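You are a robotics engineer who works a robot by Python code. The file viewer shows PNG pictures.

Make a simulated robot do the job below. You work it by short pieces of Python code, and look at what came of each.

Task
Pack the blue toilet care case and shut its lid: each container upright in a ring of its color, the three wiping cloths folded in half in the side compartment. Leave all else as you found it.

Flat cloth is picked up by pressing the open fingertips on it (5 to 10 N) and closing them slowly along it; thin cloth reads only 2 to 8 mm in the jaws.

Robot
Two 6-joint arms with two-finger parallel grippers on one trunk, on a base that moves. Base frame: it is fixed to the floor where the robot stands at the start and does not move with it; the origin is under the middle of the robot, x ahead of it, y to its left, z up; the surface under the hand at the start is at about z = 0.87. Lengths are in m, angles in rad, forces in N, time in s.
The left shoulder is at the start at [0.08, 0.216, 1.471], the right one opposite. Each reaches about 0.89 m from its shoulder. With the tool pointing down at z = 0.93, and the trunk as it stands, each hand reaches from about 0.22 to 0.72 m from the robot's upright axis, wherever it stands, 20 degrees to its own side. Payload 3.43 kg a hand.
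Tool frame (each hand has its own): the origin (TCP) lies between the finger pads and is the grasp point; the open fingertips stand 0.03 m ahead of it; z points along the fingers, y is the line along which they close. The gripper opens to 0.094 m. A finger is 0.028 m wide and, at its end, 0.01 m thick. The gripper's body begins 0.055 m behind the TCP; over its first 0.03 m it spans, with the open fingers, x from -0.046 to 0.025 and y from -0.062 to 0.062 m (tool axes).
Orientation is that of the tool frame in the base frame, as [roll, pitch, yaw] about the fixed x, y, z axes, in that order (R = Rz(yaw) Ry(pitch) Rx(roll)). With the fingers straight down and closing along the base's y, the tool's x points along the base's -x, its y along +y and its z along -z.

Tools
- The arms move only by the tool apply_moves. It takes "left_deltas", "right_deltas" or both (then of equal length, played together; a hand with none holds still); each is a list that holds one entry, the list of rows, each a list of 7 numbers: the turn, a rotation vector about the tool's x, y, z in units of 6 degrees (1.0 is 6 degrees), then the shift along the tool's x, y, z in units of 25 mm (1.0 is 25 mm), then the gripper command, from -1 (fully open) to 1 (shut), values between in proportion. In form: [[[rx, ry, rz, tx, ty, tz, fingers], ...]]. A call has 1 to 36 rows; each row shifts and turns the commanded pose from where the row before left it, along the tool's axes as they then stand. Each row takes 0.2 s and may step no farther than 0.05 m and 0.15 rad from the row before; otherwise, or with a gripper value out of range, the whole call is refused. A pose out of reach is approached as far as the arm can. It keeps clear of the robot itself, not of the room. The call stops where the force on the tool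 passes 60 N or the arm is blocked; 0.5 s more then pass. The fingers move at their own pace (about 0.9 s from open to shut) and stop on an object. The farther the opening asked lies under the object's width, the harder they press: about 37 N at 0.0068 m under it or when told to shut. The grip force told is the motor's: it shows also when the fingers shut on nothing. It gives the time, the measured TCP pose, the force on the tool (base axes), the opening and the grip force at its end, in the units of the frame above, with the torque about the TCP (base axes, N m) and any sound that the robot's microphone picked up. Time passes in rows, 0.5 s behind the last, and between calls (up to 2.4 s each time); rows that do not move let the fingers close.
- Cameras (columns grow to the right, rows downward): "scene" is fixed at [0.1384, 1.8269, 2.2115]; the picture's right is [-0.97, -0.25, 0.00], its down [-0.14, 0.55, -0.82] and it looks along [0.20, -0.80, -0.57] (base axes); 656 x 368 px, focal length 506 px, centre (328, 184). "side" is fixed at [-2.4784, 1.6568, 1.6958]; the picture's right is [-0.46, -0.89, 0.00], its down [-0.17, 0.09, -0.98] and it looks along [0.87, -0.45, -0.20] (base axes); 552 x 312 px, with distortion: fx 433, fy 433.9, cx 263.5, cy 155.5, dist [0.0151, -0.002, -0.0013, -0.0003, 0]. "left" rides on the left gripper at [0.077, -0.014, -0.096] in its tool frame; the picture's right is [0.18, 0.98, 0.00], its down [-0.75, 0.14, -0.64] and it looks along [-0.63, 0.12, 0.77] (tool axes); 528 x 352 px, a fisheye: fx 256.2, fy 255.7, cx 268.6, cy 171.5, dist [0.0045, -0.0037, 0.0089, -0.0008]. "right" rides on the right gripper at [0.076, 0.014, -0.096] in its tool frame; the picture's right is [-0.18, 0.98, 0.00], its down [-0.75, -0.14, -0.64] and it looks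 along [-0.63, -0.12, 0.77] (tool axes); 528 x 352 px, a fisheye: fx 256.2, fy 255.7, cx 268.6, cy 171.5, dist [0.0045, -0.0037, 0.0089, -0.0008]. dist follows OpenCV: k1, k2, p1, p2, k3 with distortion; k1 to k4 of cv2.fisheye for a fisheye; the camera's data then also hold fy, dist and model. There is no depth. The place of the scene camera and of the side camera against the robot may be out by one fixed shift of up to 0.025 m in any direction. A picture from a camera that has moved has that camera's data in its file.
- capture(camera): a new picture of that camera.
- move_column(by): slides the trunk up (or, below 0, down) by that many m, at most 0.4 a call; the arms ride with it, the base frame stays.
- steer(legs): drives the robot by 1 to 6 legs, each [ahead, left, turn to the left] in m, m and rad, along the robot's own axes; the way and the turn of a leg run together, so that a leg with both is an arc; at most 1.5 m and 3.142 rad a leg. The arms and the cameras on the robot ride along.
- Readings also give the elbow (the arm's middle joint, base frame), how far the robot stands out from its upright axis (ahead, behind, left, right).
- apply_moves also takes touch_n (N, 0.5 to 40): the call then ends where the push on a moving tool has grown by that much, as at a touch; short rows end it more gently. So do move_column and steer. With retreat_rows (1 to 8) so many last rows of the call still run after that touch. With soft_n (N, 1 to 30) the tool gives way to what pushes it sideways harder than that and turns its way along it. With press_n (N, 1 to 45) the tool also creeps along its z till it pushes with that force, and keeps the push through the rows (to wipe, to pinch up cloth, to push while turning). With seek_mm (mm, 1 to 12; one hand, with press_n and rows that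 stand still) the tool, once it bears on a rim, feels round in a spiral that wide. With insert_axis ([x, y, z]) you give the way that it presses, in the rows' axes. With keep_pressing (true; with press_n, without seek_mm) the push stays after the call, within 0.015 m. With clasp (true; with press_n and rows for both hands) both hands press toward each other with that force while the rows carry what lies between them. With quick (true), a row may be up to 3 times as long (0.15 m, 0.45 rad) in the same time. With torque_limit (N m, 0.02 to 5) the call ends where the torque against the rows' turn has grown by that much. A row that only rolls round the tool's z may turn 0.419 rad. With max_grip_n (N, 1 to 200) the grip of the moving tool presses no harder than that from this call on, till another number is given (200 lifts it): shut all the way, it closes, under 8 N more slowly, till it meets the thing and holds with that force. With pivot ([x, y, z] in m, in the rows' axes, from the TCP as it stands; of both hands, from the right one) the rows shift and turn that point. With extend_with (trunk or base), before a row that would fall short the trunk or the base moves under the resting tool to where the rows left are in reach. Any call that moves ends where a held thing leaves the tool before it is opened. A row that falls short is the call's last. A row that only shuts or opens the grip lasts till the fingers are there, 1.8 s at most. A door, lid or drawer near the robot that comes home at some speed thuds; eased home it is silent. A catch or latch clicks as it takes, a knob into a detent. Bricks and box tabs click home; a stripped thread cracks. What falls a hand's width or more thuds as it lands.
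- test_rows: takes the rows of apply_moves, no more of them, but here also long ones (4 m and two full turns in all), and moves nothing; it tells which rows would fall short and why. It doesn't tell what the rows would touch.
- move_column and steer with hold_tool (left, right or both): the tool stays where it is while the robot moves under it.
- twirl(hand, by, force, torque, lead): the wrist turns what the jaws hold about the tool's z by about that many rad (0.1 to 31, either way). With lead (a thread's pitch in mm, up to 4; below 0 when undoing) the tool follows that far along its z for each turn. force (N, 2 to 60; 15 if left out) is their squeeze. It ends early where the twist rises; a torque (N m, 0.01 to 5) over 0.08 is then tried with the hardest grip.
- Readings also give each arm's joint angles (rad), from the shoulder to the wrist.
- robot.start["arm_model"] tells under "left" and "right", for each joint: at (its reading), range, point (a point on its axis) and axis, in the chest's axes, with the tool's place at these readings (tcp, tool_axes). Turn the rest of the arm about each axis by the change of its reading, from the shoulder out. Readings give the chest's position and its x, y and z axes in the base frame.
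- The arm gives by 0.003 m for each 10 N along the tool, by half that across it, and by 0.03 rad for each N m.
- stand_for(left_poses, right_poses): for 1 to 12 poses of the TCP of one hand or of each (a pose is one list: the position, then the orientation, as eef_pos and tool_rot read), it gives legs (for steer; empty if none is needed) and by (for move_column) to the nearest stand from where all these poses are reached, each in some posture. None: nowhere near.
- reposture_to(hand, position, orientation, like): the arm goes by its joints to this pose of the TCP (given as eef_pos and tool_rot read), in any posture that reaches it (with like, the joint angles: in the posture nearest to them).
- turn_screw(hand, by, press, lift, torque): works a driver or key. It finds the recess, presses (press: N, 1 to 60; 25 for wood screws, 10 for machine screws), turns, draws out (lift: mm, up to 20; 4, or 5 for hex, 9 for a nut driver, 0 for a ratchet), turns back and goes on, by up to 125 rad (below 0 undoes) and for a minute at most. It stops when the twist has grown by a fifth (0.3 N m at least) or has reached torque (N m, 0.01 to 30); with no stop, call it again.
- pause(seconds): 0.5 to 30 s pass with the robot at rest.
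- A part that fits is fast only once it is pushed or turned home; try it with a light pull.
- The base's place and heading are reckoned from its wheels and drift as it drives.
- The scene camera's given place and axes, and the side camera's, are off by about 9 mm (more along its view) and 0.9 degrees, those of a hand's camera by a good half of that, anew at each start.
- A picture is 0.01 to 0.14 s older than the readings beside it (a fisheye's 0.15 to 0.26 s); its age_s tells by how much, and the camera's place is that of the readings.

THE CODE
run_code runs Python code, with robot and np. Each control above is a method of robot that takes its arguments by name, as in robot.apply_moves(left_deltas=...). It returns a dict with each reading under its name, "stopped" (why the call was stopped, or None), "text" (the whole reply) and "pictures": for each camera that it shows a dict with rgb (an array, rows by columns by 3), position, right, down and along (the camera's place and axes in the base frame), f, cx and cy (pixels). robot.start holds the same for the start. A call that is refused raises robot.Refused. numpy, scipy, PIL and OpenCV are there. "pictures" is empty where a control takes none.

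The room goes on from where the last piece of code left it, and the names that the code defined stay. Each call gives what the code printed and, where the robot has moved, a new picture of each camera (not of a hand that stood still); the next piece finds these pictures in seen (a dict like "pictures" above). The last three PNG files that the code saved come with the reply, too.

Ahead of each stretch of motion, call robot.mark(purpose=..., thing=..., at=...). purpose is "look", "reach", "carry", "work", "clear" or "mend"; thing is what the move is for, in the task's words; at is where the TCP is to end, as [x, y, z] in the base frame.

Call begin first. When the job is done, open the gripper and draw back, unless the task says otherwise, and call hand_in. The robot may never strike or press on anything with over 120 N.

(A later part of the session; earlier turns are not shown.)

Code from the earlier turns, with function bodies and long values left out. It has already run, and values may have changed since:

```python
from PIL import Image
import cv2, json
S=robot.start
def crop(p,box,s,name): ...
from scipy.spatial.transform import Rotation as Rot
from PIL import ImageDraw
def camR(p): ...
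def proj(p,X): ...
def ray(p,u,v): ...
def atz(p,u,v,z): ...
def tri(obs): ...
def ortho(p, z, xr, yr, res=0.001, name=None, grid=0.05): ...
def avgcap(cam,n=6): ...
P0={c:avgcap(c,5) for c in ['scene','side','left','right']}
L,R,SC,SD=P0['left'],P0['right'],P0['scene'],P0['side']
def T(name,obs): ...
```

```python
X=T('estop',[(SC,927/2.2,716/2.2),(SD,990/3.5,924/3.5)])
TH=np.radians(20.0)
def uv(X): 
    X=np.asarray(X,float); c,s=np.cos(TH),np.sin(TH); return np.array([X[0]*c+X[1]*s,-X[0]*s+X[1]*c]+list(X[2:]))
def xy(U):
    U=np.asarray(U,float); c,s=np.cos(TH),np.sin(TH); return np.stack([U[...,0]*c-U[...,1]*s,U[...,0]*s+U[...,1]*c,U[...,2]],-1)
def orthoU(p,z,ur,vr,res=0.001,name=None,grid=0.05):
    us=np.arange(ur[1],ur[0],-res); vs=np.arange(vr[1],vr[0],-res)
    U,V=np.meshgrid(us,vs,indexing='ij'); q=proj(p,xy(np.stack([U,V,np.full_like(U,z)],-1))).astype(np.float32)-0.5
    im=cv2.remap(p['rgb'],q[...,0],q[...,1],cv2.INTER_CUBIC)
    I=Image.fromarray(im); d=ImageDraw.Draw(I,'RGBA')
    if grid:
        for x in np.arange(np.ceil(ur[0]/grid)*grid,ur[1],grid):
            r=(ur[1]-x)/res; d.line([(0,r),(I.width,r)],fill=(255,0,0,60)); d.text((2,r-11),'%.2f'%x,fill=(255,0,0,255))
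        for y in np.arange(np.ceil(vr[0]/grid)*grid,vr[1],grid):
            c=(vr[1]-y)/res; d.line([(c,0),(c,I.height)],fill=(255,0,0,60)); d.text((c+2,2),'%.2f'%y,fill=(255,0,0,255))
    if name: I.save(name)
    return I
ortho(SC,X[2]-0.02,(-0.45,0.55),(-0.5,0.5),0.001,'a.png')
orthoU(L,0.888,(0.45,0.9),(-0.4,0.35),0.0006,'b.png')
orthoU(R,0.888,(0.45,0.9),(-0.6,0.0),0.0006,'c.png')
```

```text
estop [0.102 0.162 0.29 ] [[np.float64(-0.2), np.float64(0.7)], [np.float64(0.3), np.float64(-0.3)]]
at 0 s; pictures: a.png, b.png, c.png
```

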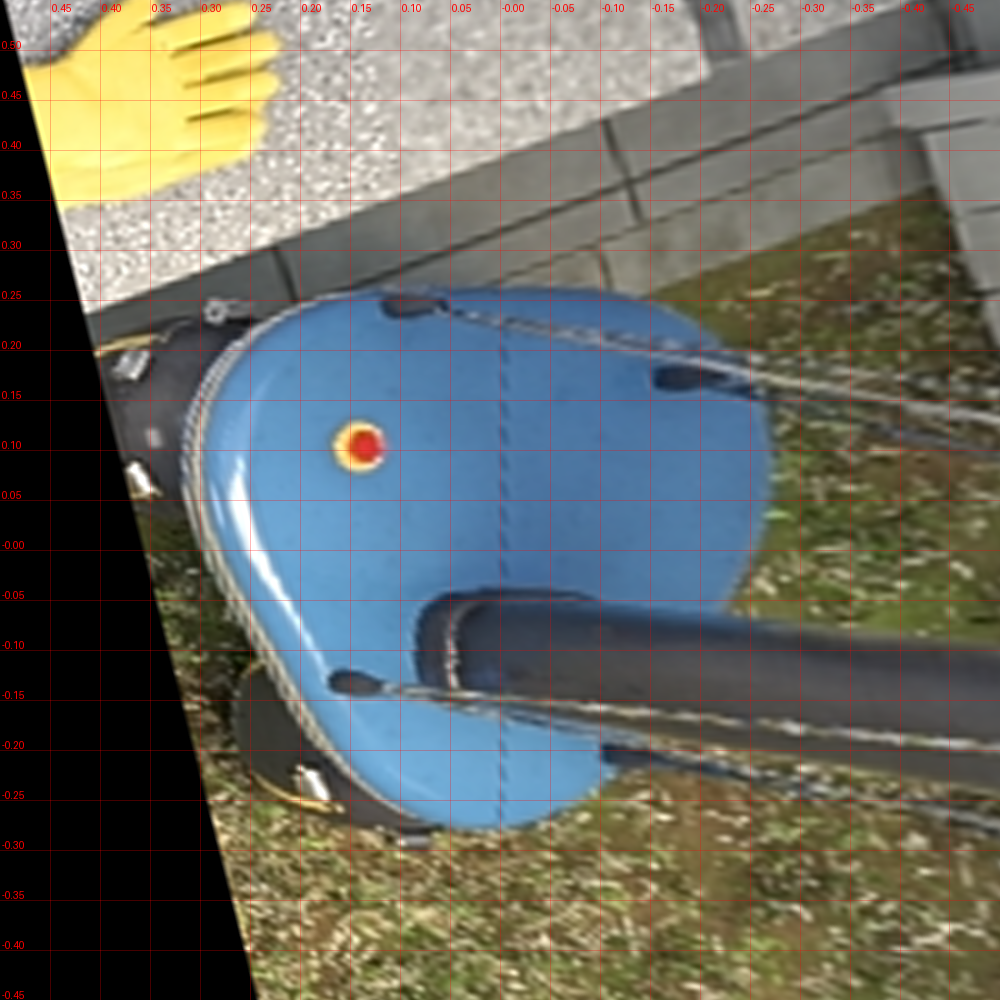

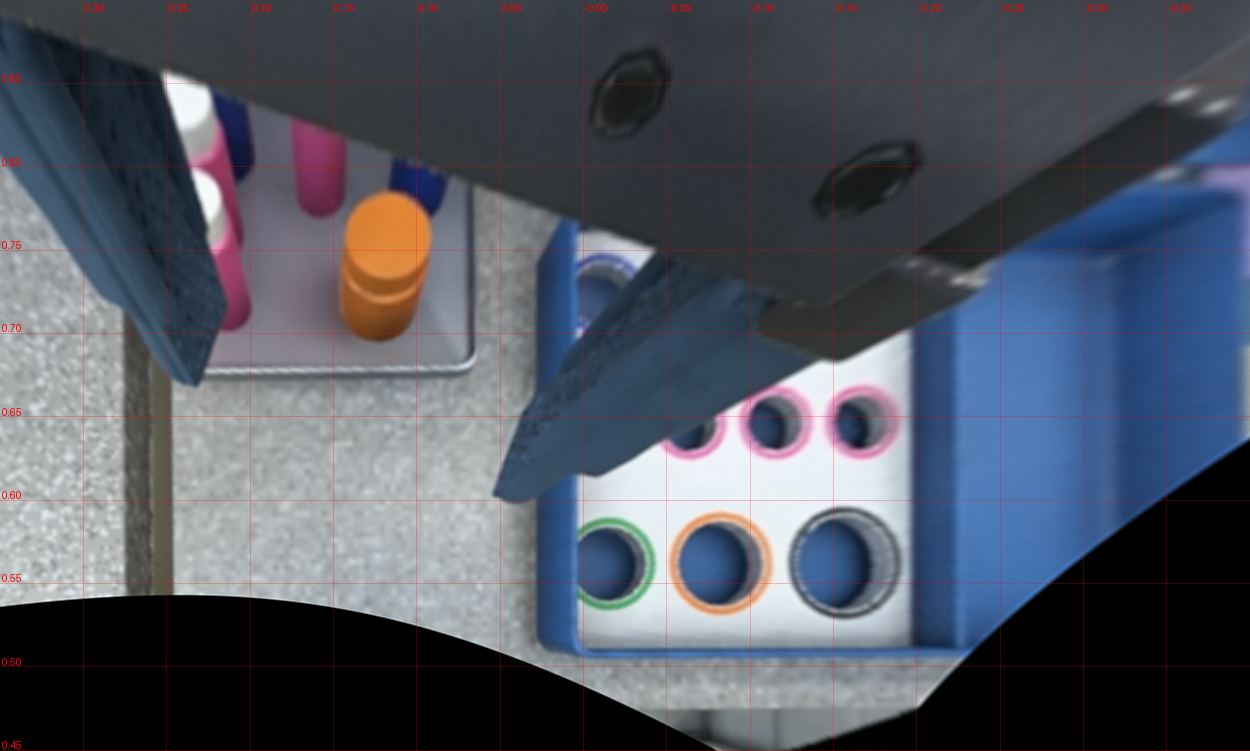

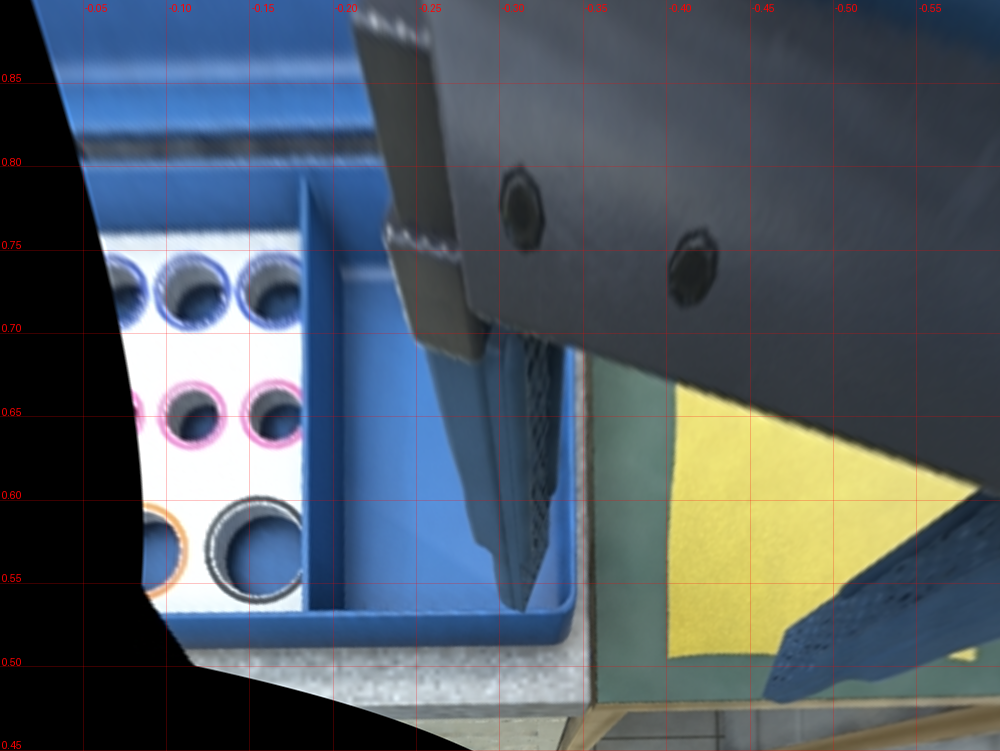

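```python
for n,(a,b) in dict(green=(248,552),pinkfar=(335,570),blue3=(410,585),pink2=(485,605),pink1=(565,628),orange=(718,592),blueR=(648,560)).items():
    print(n,np.round(uv(atz(SD,185+a/18,140+b/18,0.875)),3))
for n,(a,b) in dict(pu1=(570,428),pu2=(778,460),pu3=(690,490),y1=(860,555),y2=(1015,510),y3=(870,470),w1=(892,455),w2=(1040,495),w3=(1060,420)).items():
    print(n,np.round(uv(atz(SD,215+a/12,120+b/12,0.87)),3))
for n,(a,b) in dict(y1=(600,306),y2=(305,482),w1=(259,524),w2=(156,595),mat1=(665,187),mat2=(122,592)).items():
    print(n,np.round(uv(atz(R,a/2.5,b/2.5,0.87)),3))
AM=S['arm_model']
def fk(hand,q):
    m=AM[hand]; Tm=np.eye(4); pts=[]
    for i in range(7):
        pts.append((Tm@np.r_[m['point'][i],1])[:3])
        a=np.array(m['axis'][i],float)
        if np.linalg.norm(a)<.5: continue
        Ri=Rot.from_rotvec(a/np.linalg.norm(a)*(q[i]-m['at'][i])).as_matrix(); pt=np.array(m['point'][i])
        Ti=np.eye(4); Ti[:3,:3]=Ri; Ti[:3,3]=pt-Ri@pt; Tm=Tm@Ti
    return (Tm@np.r_[m['tcp'],1])[:3],Tm[:3,:3]@np.array(m['tool_axes']).T,pts
from scipy.optimize import least_squares
def ik(hand,p,Rm,base=(0,0,0),zc=1.4713,q0=None):
    Rb=Rot.from_euler('z',base[2]).as_matrix(); pc=Rb.T@(np.array(p)-[base[0],base[1],zc]); Rc=Rb.T@Rm
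    m=AM[hand]; idx=[0,1,3,4,5,6]; lo=np.array(m['range'])[idx,0]; hi=np.array(m['range'])[idx,1]
    q0=np.array(m['at'] if q0 is None else q0)
    def full(x): q=np.zeros(7); q[idx]=x; return q
    def f(x):
        a,b,_=fk(hand,full(x)); return np.r_[a-pc,0.2*Rot.from_matrix(b@Rc.T).as_rotvec()]
    r=least_squares(f,np.clip(q0[idx],lo+1e-3,hi-1e-3),bounds=(lo,hi))
    q=full(r.x); pts=fk(hand,q)[2]
    return q,np.linalg.norm(r.fun),[Rb@a+[base[0],base[1],zc] for a in pts]
RD=np.diag([-1.,1,-1])
def Rtool(yaw=0,tilt=0,roll=0):
    # yaw (deg, relative to counter frame); tilt: fingers lean away from the robot (about v); roll: lean to the left (about u)
    return Rot.from_euler('z',TH).as_matrix()@Rot.from_euler('x',np.radians(roll)).as_matrix()@Rot.from_euler('y',-np.radians(tilt)).as_matrix()@Rot.from_euler('z',np.radians(yaw)).as_matrix()@RD
def baseU(u,v,h=0): 
    b=xy([u,v,0]); return (b[0],b[1],TH+np.radians(h))
for zc in [1.4713,1.40,1.35]:
  for b in [baseU(0.17,-0.08)]:
    for U,tl in [((0.97,0.22,0.93),0),((0.97,0.22,0.93),20),((0.97,0.22,0.93),30),((0.92,0.22,0.93),20),((0.56,-0.015,0.92),20),((0.56,-0.155,0.92),20),((0.56,-0.155,1.02),20),((0.56,-0.015,1.02),20),((0.56,-0.015,1.02),0)]:
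        q,e,pts=ik('left',xy(U),Rtool(0,tl),b,zc); print(zc,U,tl,np.round(q,2),round(e,4),np.round(uv(pts[3]),2))
```

```text
green [0.991 0.21  0.875]
pinkfar [0.934 0.205 0.875]
blue3 [0.886 0.201 0.875]
pink2 [0.833 0.203 0.875]
pink1 [0.774 0.207 0.875]
orange [0.775 0.116 0.875]
blueR [0.844 0.096 0.875]
pu1 [ 1.051 -0.628  0.87 ]
pu2 [ 0.843 -0.645  0.87 ]
pu3 [ 0.819 -0.513  0.87 ]
y1 [ 0.578 -0.427  0.87 ]
y2 [ 0.591 -0.625  0.87 ]
y3 [ 0.765 -0.664  0.87 ]
w1 [ 0.79  -0.721  0.87 ]
w2 [ 0.61 -0.68  0.87]
w3 [ 0.779 -0.924  0.87 ]
y1 [ 0.513 -0.408  0.87 ]
y2 [ 0.511 -0.606  0.87 ]
w1 [ 0.517 -0.671  0.87 ]
w2 [ 0.518 -0.874  0.87 ]
mat1 [ 0.484 -0.361  0.87 ]
mat2 [ 0.496 -0.922  0.87 ]
1.4713 (0.97, 0.22, 0.93) 0 [ 0.12  1.    0.    0.22  0.   -0.95 -0.12] 0.0882 [0.57 0.17 1.31]
1.4713 (0.97, 0.22, 0.93) 20 [ 0.13  0.95  0.    0.22  0.06 -0.7  -0.16] 0.0498 [0.56 0.18 1.29]
1.4713 (0.97, 0.22, 0.93) 30 [ 0.13  0.92  0.    0.22  0.11 -0.56 -0.2 ] 0.0344 [0.56 0.18 1.28]
1.4713 (0.92, 0.22, 0.93) 20 [ 0.14  0.94  0.    0.22  0.06 -0.78 -0.18] 0.013 [0.56 0.18 1.29]
1.4713 (0.56, -0.015, 0.92) 20 [-0.56 -0.2   0.    1.9  -0.19 -1.4   0.56] 0.0 [0.22 0.15 1.11]
1.4713 (0.56, -0.155, 0.92) 20 [-0.88  0.06  0.    1.63 -0.27 -1.47  0.88] 0.0 [0.29 0.09 1.11]
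1.4713 (0.56, -0.155, 1.02) 20 [-0.88  0.1   0.    1.9  -0.27 -1.76  0.8 ] 0.0 [0.3  0.08 1.11]
1.4713 (0.56, -0.015, 1.02) 20 [-0.56 -0.15  0.    2.17 -0.18 -1.72  0.5 ] 0.0 [0.23 0.15 1.11]
1.4713 (0.56, -0.015, 1.02) 0 [-0.45  0.    0.    2.04  0.   -2.01  0.45] 0.0083 [0.28 0.12 1.11]
1.4 (0.97, 0.22, 0.93) 0 [ 0.12  1.09  0.    0.22  0.   -1.1  -0.12] 0.0653 [0.59 0.17 1.27]
1.4 (0.97, 0.22, 0.93) 20 [ 0.13  1.05  0.    0.22  0.05 -0.86 -0.15] 0.0228 [0.58 0.18 1.25]
1.4 (0.97, 0.22, 0.93) 30 [ 0.14  1.03  0.    0.22  0.1  -0.72 -0.19] 0.0043 [0.58 0.18 1.24]
1.4 (0.92, 0.22, 0.93) 20 [ 0.14  0.83  0.    0.67  0.05 -1.15 -0.15] 0.0 [0.54 0.18 1.18]
1.4 (0.56, -0.015, 0.92) 20 [-0.56 -0.18  0.    2.1  -0.18 -1.63  0.52] 0.0 [0.23 0.15 1.04]
1.4 (0.56, -0.155, 0.92) 20 [-0.88  0.08  0.    1.83 -0.27 -1.68  0.82] 0.0 [0.29 0.09 1.04]
1.4 (0.56, -0.155, 1.02) 20 [-0.88  0.18  0.    2.04 -0.29 -1.98  0.73] 0.0 [0.31 0.06 1.05]
1.4 (0.56, -0.015, 1.02) 20 [-0.56 -0.06  0.    2.33 -0.2  -1.97  0.46] 0.0 [0.26 0.13 1.04]
1.4 (0.56, -0.015, 1.02) 0 [-0.45 -0.02  0.    2.23  0.   -2.01  0.45] 0.0472 [0.28 0.12 1.04]
1.35 (0.97, 0.22, 0.93) 0 [ 0.12  1.16  0.    0.22  0.   -1.2  -0.12] 0.0527 [0.59 0.18 1.24]
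1.35 (0.97, 0.22, 0.93) 20 [ 0.13  1.13  0.    0.22  0.05 -0.98 -0.15] 0.008 [0.59 0.18 1.23]
1.35 (0.97, 0.22, 0.93) 30 [ 0.14  0.9   0.    0.64  0.08 -1.02 -0.16] 0.0 [0.55 0.18 1.15]
1.35 (0.92, 0.22, 0.93) 20 [ 0.14  0.8   0.    0.88  0.05 -1.33 -0.14] 0.0 [0.53 0.18 1.13]
1.35 (0.56, -0.015, 0.92) 20 [-0.56 -0.13  0.    2.22 -0.19 -1.79  0.49] 0.0 [0.24 0.14 0.99]
1.35 (0.56, -0.155, 0.92) 20 [-0.88  0.12  0.    1.95 -0.28 -1.83  0.78] 0.0 [0.3  0.07 0.99]
1.35 (0.56, -0.155, 1.02) 20 [-0.88  0.21  0.    2.13 -0.32 -2.01  0.69] 0.02 [0.32 0.05 1.  ]
1.35 (0.56, -0.015, 1.02) 20 [-0.56 -0.03  0.    2.43 -0.21 -2.01  0.43] 0.02 [0.27 0.12 0.99]
1.35 (0.56, -0.015, 1.02) 0 [-0.45 -0.03  0.    2.35  0.   -2.01  0.45] 0.0738 [0.27 0.12 0.99]
at 0 s; pictures: none, as the robot has not moved
```

```python
from scipy.spatial.transform import Slerp
ST=dict(S); LOG=[]; PICS=[]
GR={'left':0.094,'right':0.094}
def pose(h,st=None):
    st=st or ST; return np.array(st[h+'_eef_pos'],float),Rot.from_euler('xyz',st[h+'_tool_rot']).as_matrix()
def gcmd(w): return float(np.clip(1-2*w/0.094,-1,1))
def dense(p0,R0,g0,wps,blend):
    Ps=[np.array(p0,float)]; Rs=[R0]; Gs=[g0]
    for w in wps:
        Ps.append(np.array(w[0],float)); Rs.append(Rs[-1] if len(w)<2 or w[1] is None else w[1]); Gs.append(Gs[-1] if len(w)<3 or w[2] is None else w[2])
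    Ps=np.array(Ps); n=len(Ps); sl=Slerp(np.arange(n),Rot.from_matrix(np.array(Rs)))
    ln=np.linalg.norm(np.diff(Ps,axis=0),axis=1)+1e-9
    bl=[0]+[(blend[i-1] if np.ndim(blend) else blend) for i in range(1,n-1)]+[0]
    lin=lambda t: np.stack([np.interp(t,np.arange(n),Ps[:,k]) for k in range(3)],-1)
    ts=np.linspace(0,n-1,200*(n-1)+1); X=lin(ts)
    for i in range(1,n-1):
        a=min(bl[i]/ln[i-1],0.5 if i>1 else 0.9); b=min(bl[i]/ln[i],0.5 if i<n-2 else 0.9)
        if a<=0: continue
        m=(ts>=i-a)&(ts<=i+b); s=np.where(ts[m]<i,0.5*(ts[m]-(i-a))/a,0.5+0.5*(ts[m]-i)/b)[:,None]
        X[m]=(1-s)**2*lin(i-a)+2*s*(1-s)*Ps[i]+s**2*lin(i+b)
    return ts,X,sl,np.array(Gs)
def plan(h,wps,blend=0.04,v=0.04,w=0.12,n=None,start=None,ease=(1.5,2.0),info=False):
    p0,R0=start if start is not None else pose(h)
    ts,X,sl,Gs=dense(p0,R0,GR[h],wps,blend); Q=sl(ts)
    ds=np.maximum(np.linalg.norm(np.diff(X,axis=0),axis=1)/v,(Q[:-1].inv()*Q[1:]).magnitude()/w)+1e-7
    s=np.r_[0,np.cumsum(ds)]; N=n or max(1,int(np.ceil(s[-1]+(ease[0]+ease[1])/2)))
    if info: return N
    tt=np.linspace(0,N,N*50+1); vel=np.minimum(1,np.minimum((tt+1e-3)/max(ease[0],1e-3),(N-tt+1e-3)/max(ease[1],1e-3)))
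    cs=np.r_[0,np.cumsum((vel[1:]+vel[:-1])/2)]; sk=cs[50::50]/cs[-1]*s[-1]
    tk=np.clip(np.interp(sk,s,ts),0,ts[-1]); rows=[]; p,Rm=p0,R0
    for t in tk:
        pn=np.array([np.interp(t,ts,X[:,k]) for k in range(3)]); Rn=sl(t).as_matrix()
        rows.append(list(Rot.from_matrix(Rm.T@Rn).as_rotvec()/np.radians(6))+list(Rm.T@(pn-p)/0.025)+[gcmd(np.interp(t,np.arange(len(Gs)),Gs))])
        p,Rm=pn,Rn
    return [[float(a) for a in r] for r in rows],Gs[-1]
def report(r,hands=('left','right')):
    print('t=%.1f stopped=%s'%(r['clock'],r['stopped']))
    for h in hands:
        p,Rm=pose(h,r); print(' ',h,'uvz',np.round(uv(p),4),'F',np.round(uv(r[h+'_wrist_force']),1),'w',r[h+'_grip_width'],'gf',r[h+'_grasp_force'],'q',np.round(r[h+'_joint angles'],2))
    known=set(S.keys())
    for l in r['text'].split('\n'):
        if l.split(':')[0] not in known: print('  |',l)
def upd(r,hands=('left','right'),quiet=False):
    ST.update({k:v for k,v in r.items() if k!='pictures'}); LOG.append({k:v for k,v in r.items() if k!='pictures'})
    if not quiet: report(r,hands)
    return r
def still(h,n,g=None): return [[0,0,0,0,0,0,gcmd(GR[h] if g is None else g)]]*n
def go(left=None,right=None,test=False,blend=0.04,v=0.04,w=0.12,n=None,ease=(1.5,2.0),tail=0,quiet=False,**kw):
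    d={h:x for h,x in (('left',left),('right',right)) if x is not None}
    N=n or max(plan(h,x,blend,v,w,ease=ease,info=True) for h,x in d.items())
    args={}; gs={}
    for h,x in d.items():
        rows,gs[h]=plan(h,x,blend,v,w,n=N,ease=ease); args[h+'_deltas']=[rows+still(h,tail,gs[h])]
    if test:
        r=robot.test_rows(**args); print(N,r['text']); return r
    r=robot.apply_moves(**args,**kw); GR.update(gs); upd(r,tuple(d),quiet)
    if not quiet:
        for h,x in d.items(): print('  err mm',h,np.round(1000*uv(pose(h)[0]-x[-1][0]),1))
    return r
def grip(h,wd,**kw):
    hs=('left','right') if h=='both' else (h,)
    r=robot.apply_moves(**{a+'_deltas':[still(a,1,wd)] for a in hs},**kw)
    for a in hs: GR[a]=wd
    return upd(r,hs)
def snap(h,n=3,tag=''):
    p=avgcap(h,n); p['tool']=pose(h); p['hand']=h; p['tag']=tag; p['w']=ST[h+'_grip_width']; p['base']=ST['robot x, y, heading']; PICS.append(p); return p
for h in ('left','right'):
    p=P0[h]; p['tool']=pose(h); p['hand']=h; p['tag']='start'; p['w']=0.094; p['base']=ST['robot x, y, heading']; PICS.append(p)
Rb25=Rtool(0,25); Rstart25=Rot.from_euler('z',-TH).as_matrix()@Rb25
go(left=[([0.48,0.255,1.08],Rstart25)],right=[([0.44,-0.33,1.06],Rstart25)],test=True)
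for zc in [1.42,1.40]:
    b=baseU(0.17,-0.09)
    for U in [(0.94,0.22,0.95),(0.94,0.22,1.04),(0.56,-0.015,0.94),(0.56,-0.015,1.05),(0.56,-0.155,1.05),(0.64,0.0,1.05)]:
        q,e,pts=ik('left',xy(U),Rb25,b,zc); print(zc,U,np.round(q,2),round(e,4),np.round(uv(pts[3]),2))
```

```text
8 every row is in reach
1.42 (0.94, 0.22, 0.95) [ 0.16  0.87  0.    0.56  0.08 -1.   -0.18] 0.0 [0.55 0.17 1.22]
1.42 (0.94, 0.22, 1.04) [ 0.16  0.83  0.    0.93  0.07 -1.33 -0.16] 0.0 [0.54 0.17 1.2 ]
1.42 (0.56, -0.015, 0.94) [-0.56 -0.24  0.    2.13 -0.23 -1.52  0.53] 0.0 [0.21 0.15 1.06]
1.42 (0.56, -0.015, 1.05) [-0.56 -0.1   0.    2.39 -0.24 -1.9   0.44] 0.0 [0.25 0.13 1.06]
1.42 (0.56, -0.155, 1.05) [-0.9   0.14  0.    2.1  -0.36 -1.94  0.71] 0.0 [0.3  0.06 1.07]
1.42 (0.64, 0.0, 1.05) [-0.39  0.07  0.    2.2  -0.17 -1.85  0.31] 0.0 [0.31 0.1  1.06]
1.4 (0.94, 0.22, 0.95) [ 0.16  0.84  0.    0.68  0.07 -1.09 -0.17] 0.0 [0.54 0.17 1.19]
1.4 (0.94, 0.22, 1.04) [ 0.16  0.84  0.    0.98  0.07 -1.38 -0.15] 0.0 [0.54 0.17 1.19]
1.4 (0.56, -0.015, 0.94) [-0.56 -0.22  0.    2.18 -0.23 -1.59  0.51] 0.0 [0.21 0.15 1.04]
1.4 (0.56, -0.015, 1.05) [-0.56 -0.06  0.    2.42 -0.25 -1.97  0.42] 0.0 [0.26 0.12 1.04]
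1.4 (0.56, -0.155, 1.05) [-0.9   0.17  0.    2.14 -0.37 -2.    0.69] 0.0 [0.31 0.05 1.05]
1.4 (0.64, 0.0, 1.05) [-0.39  0.1   0.    2.23 -0.17 -1.92  0.3 ] 0.0 [0.32 0.1  1.04]
at 0 s; pictures: scene, side
```

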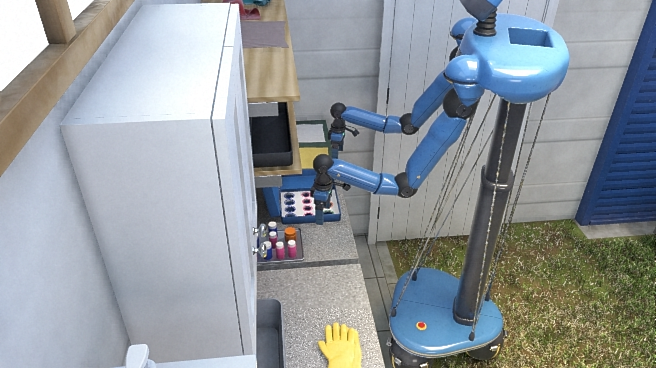

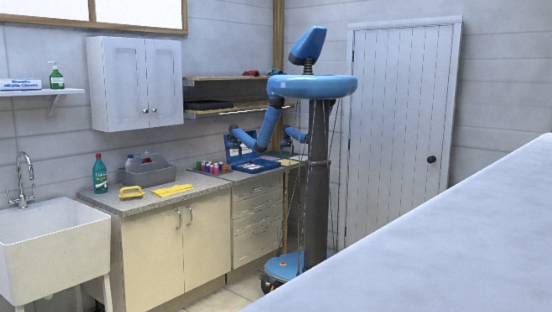

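```python
robot.mark(purpose='reach',thing='containers on the tray',at=[0.48,0.255,1.08])
go(left=[([0.48,0.255,1.08],Rstart25)],right=[([0.44,-0.33,1.06],Rstart25)])
L1=snap('left',4,'predrive'); R1=snap('right',4,'predrive')
crop(L1,(0,0,528,352),2.5,'a.png'); crop(R1,(0,0,528,352),2.5,'b.png')
print(ST['stands out'],ST['robot x, y, heading'],ST['chest position'])
```

```text
t=2.1 stopped=None
  left uvz [0.5381 0.0752 1.0797] F [ 0.8 -1.6 -0.6] w 0.094 gf 0.0 q [ 0.12 -0.    0.    2.2   0.06 -1.76 -0.1 ]
  right uvz [ 0.3008 -0.461   1.0604] F [-0.1  0.7  2.1] w 0.094 gf 0.0 q [ 0.4  -0.08  0.    2.22  0.17 -1.74 -0.34]
  | left joints allow a turn about the tool's z of: [2.793, -2.967]
  | right joints allow a turn about the tool's z of: [3.316, -2.618]
  err mm left [-0.2 -0.2 -0.3]
  err mm right [ 0.2 -0.4  0.4]
[0.51, 0.33, 0.32, 0.39] [0.0017, -0.003, 0.001] [0.0005, 0.0001, 1.4713]
at 2 s; pictures: scene, right, left, side, a.png, b.png
```

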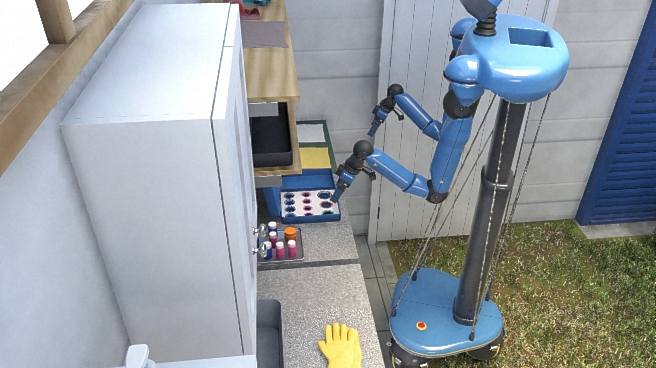

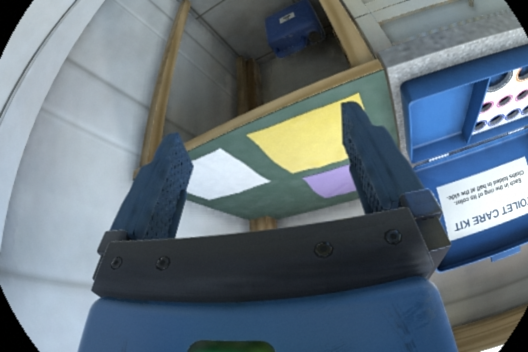

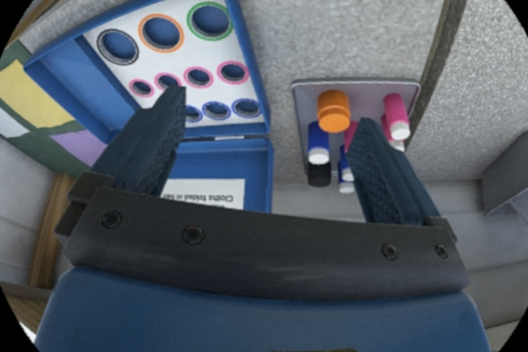

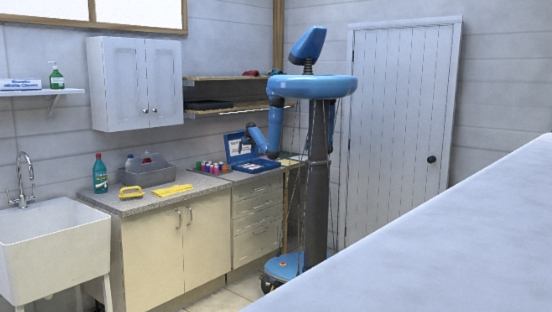

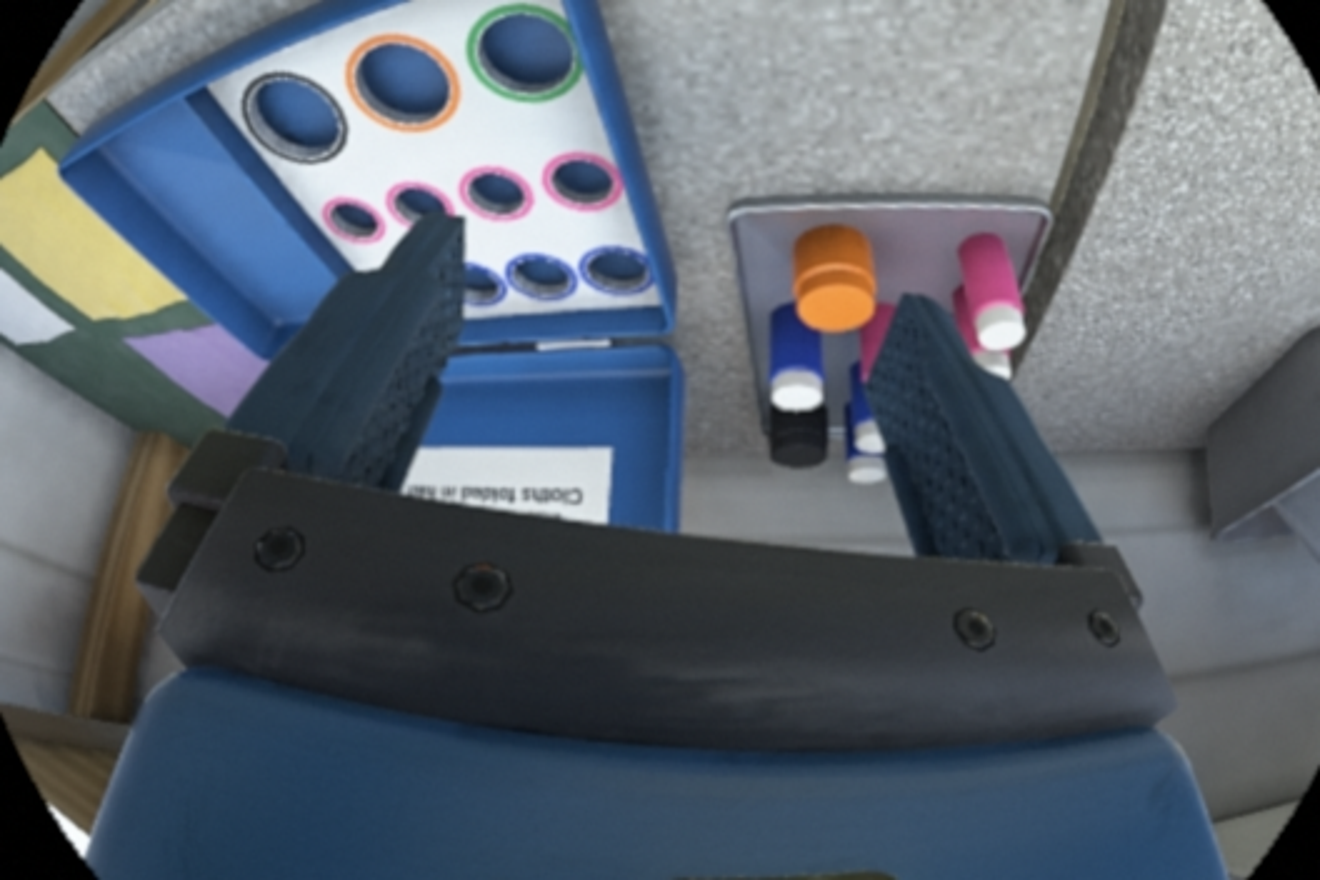

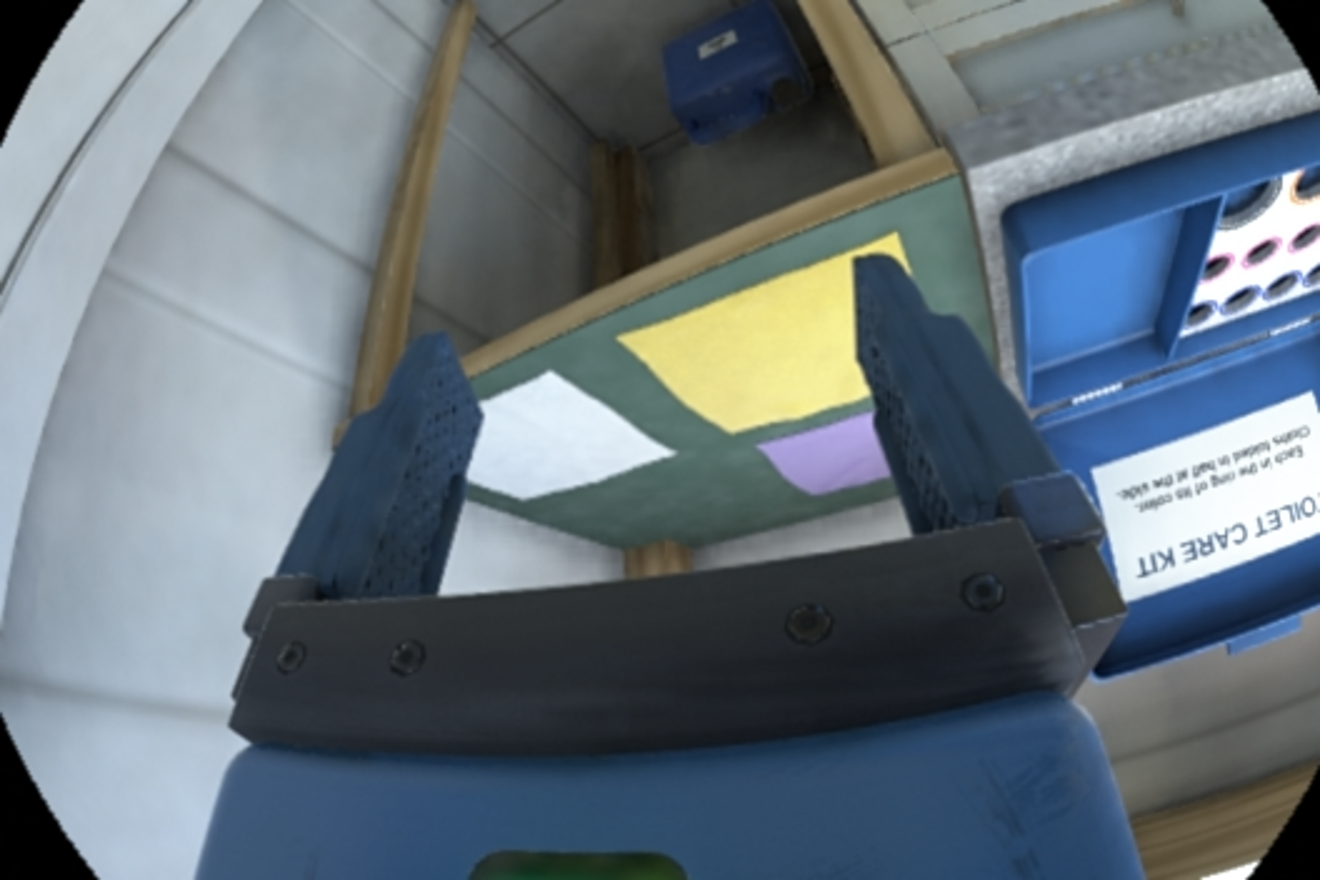

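```python
SC1=avgcap('scene',5); SD1=avgcap('side',5)
robot.mark(purpose='reach',thing='containers on the tray',at=[float(a) for a in xy([0.65,0.165,1.03])])
r=upd(robot.steer(legs=[[0.183,-0.058,float(TH)]]))
print(ST['robot x, y, heading'],uv(ST['robot x, y, heading'][:2]+[0] if isinstance(ST['robot x, y, heading'],list) else np.r_[ST['robot x, y, heading'][:2],0]))
L2=snap('left',4,'driven'); R2=snap('right',4,'driven')
if not r['stopped']:
    r=upd(robot.move_column(by=-0.05))
    L3=snap('left',4,'lowered'); R3=snap('right',4,'lowered')
    crop(L3,(0,0,528,352),2.5,'a.png'); crop(R3,(0,0,528,352),2.5,'b.png')
print(ST['chest position'],ST['left_tool_rot'],ST['right_tool_rot'])
```

```text
t=4.5 stopped=None
  left uvz [0.6489 0.1689 1.0804] F [ 1.1 -1.3 -1.6] w 0.094 gf 0.1 q [ 0.13 -0.    0.    2.2   0.06 -1.76 -0.1 ]
  right uvz [ 0.6118 -0.4161  1.0609] F [0.2 0.7 1. ] w 0.094 gf 0.2 q [ 0.4  -0.08  0.    2.22  0.17 -1.73 -0.34]
[0.1934, -0.0276, 0.358] [ 0.1722968  -0.09208221  0.        ]
t=5.7 stopped=None
  left uvz [0.6506 0.168  1.0305] F [ 1.  -2.3  0.2] w 0.094 gf 0.0 q [ 0.13  0.    0.    2.2   0.06 -1.77 -0.1 ]
  right uvz [ 0.6134 -0.4169  1.0102] F [-2.   0.6  2.4] w 0.094 gf 0.0 q [ 0.4  -0.08  0.    2.22  0.17 -1.73 -0.34]
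[0.1921, -0.0245, 1.4214] [-3.138, 0.438, -2.785] [3.14, 0.436, -2.789]
at 6 s; pictures: scene, right, left, side, a.png, b.png
```

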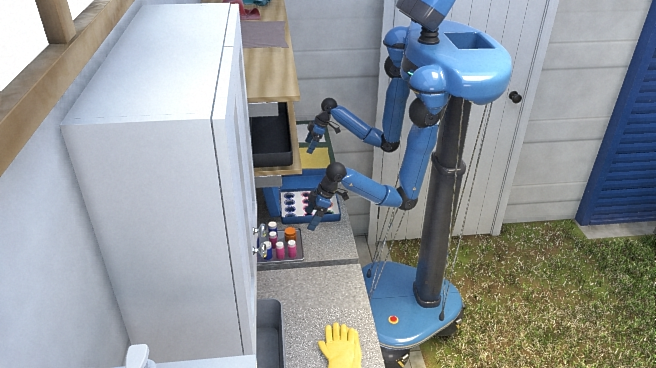

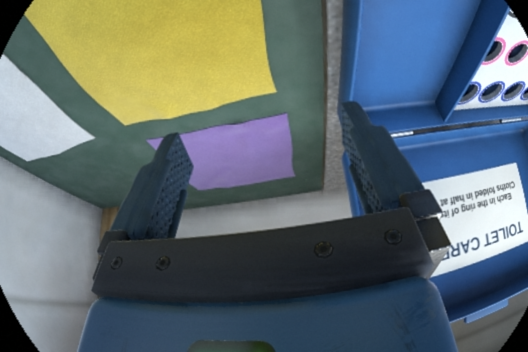

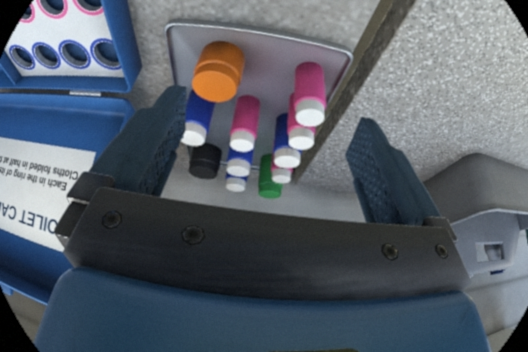

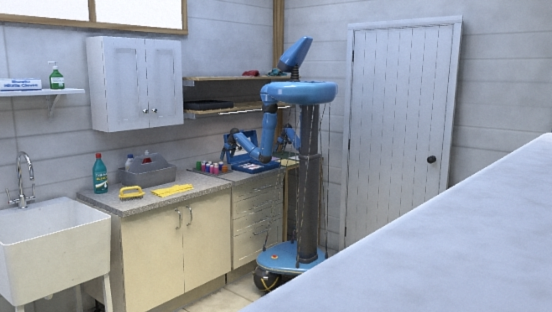

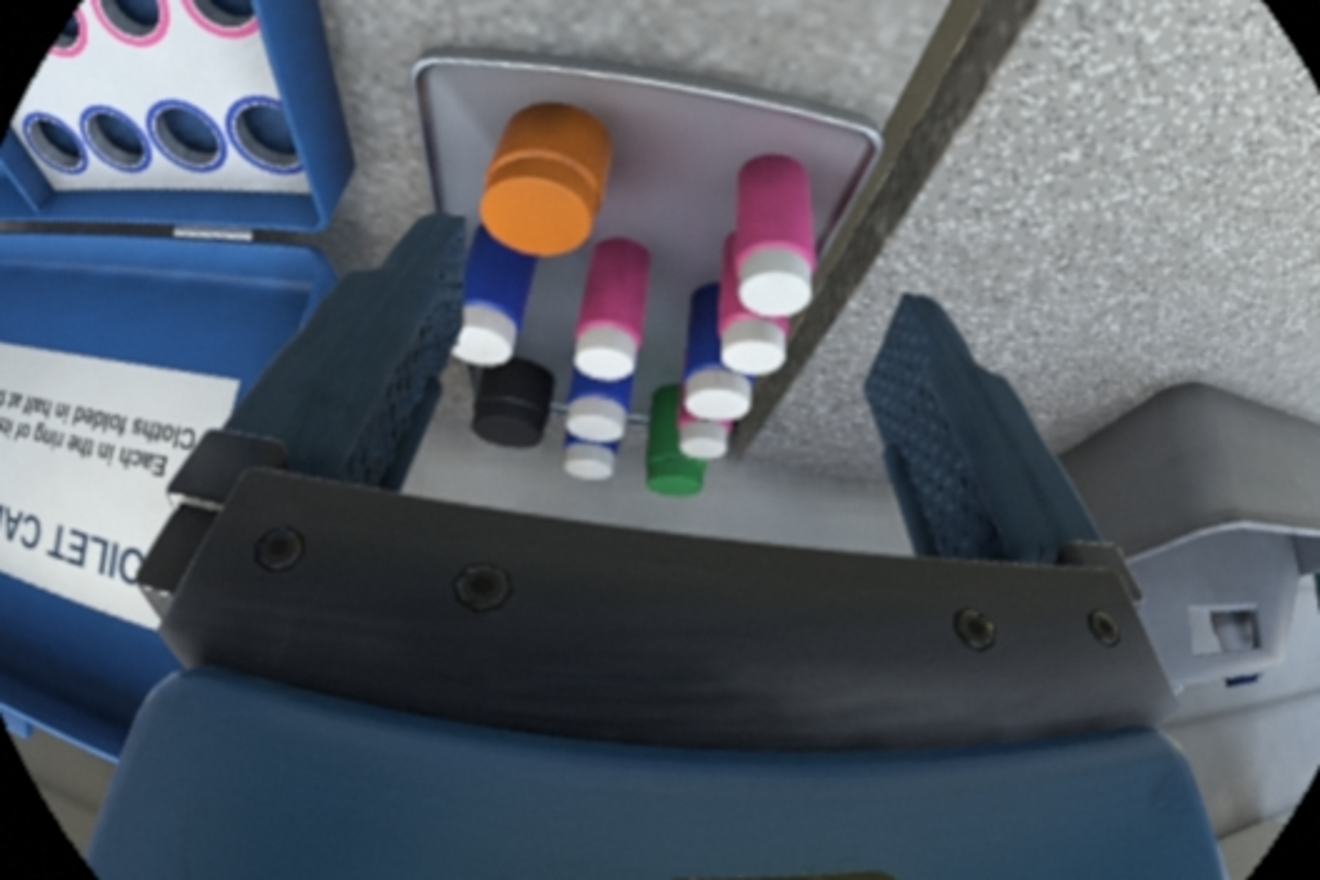

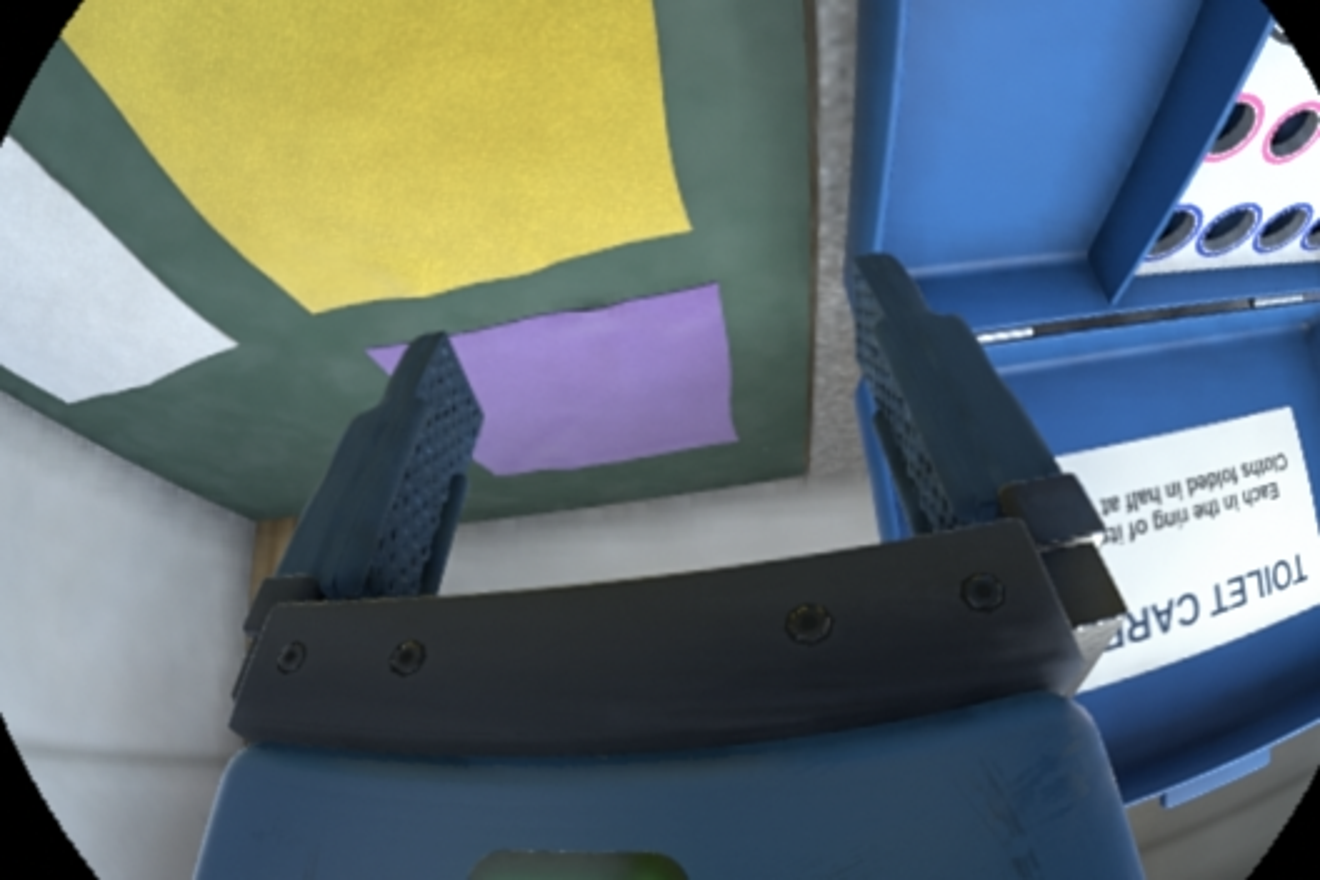

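```python
from scipy.ndimage import map_coordinates, gaussian_filter
RING0={'g':(0.561,-0.016,0.0275),'o':(0.562,-0.083,0.0305),'k':(0.563,-0.157,0.033)}
for i in range(4):
    RING0['p%d'%i]=(0.646,-0.012-0.0515*i,0.022); RING0['b%d'%i]=(0.724,-0.012-0.0515*i,0.024)
def sheet(ims,name,cols=None):
    cols=cols or len(ims); w=max(i.width for i in ims); h=max(i.height for i in ims); rows=(len(ims)+cols-1)//cols
    I=Image.new('RGB',(w*cols,h*rows))
    for k,i in enumerate(ims): I.paste(i,((k%cols)*w,(k//cols)*h))
    I.save(name)
sheet([orthoU(p,0.888,(0.5,0.8),(-0.22,0.04),0.0007) for p in (L,L1,L2,L3,R,R1,R2,R3)],'a.png',4)
sheet([orthoU(p,0.94,(0.65,1.0),(0.05,0.28),0.0006) for p in (L,L1,L2,L3)],'b.png',4)
```

```text
at 6 s; pictures: a.png, b.png
```

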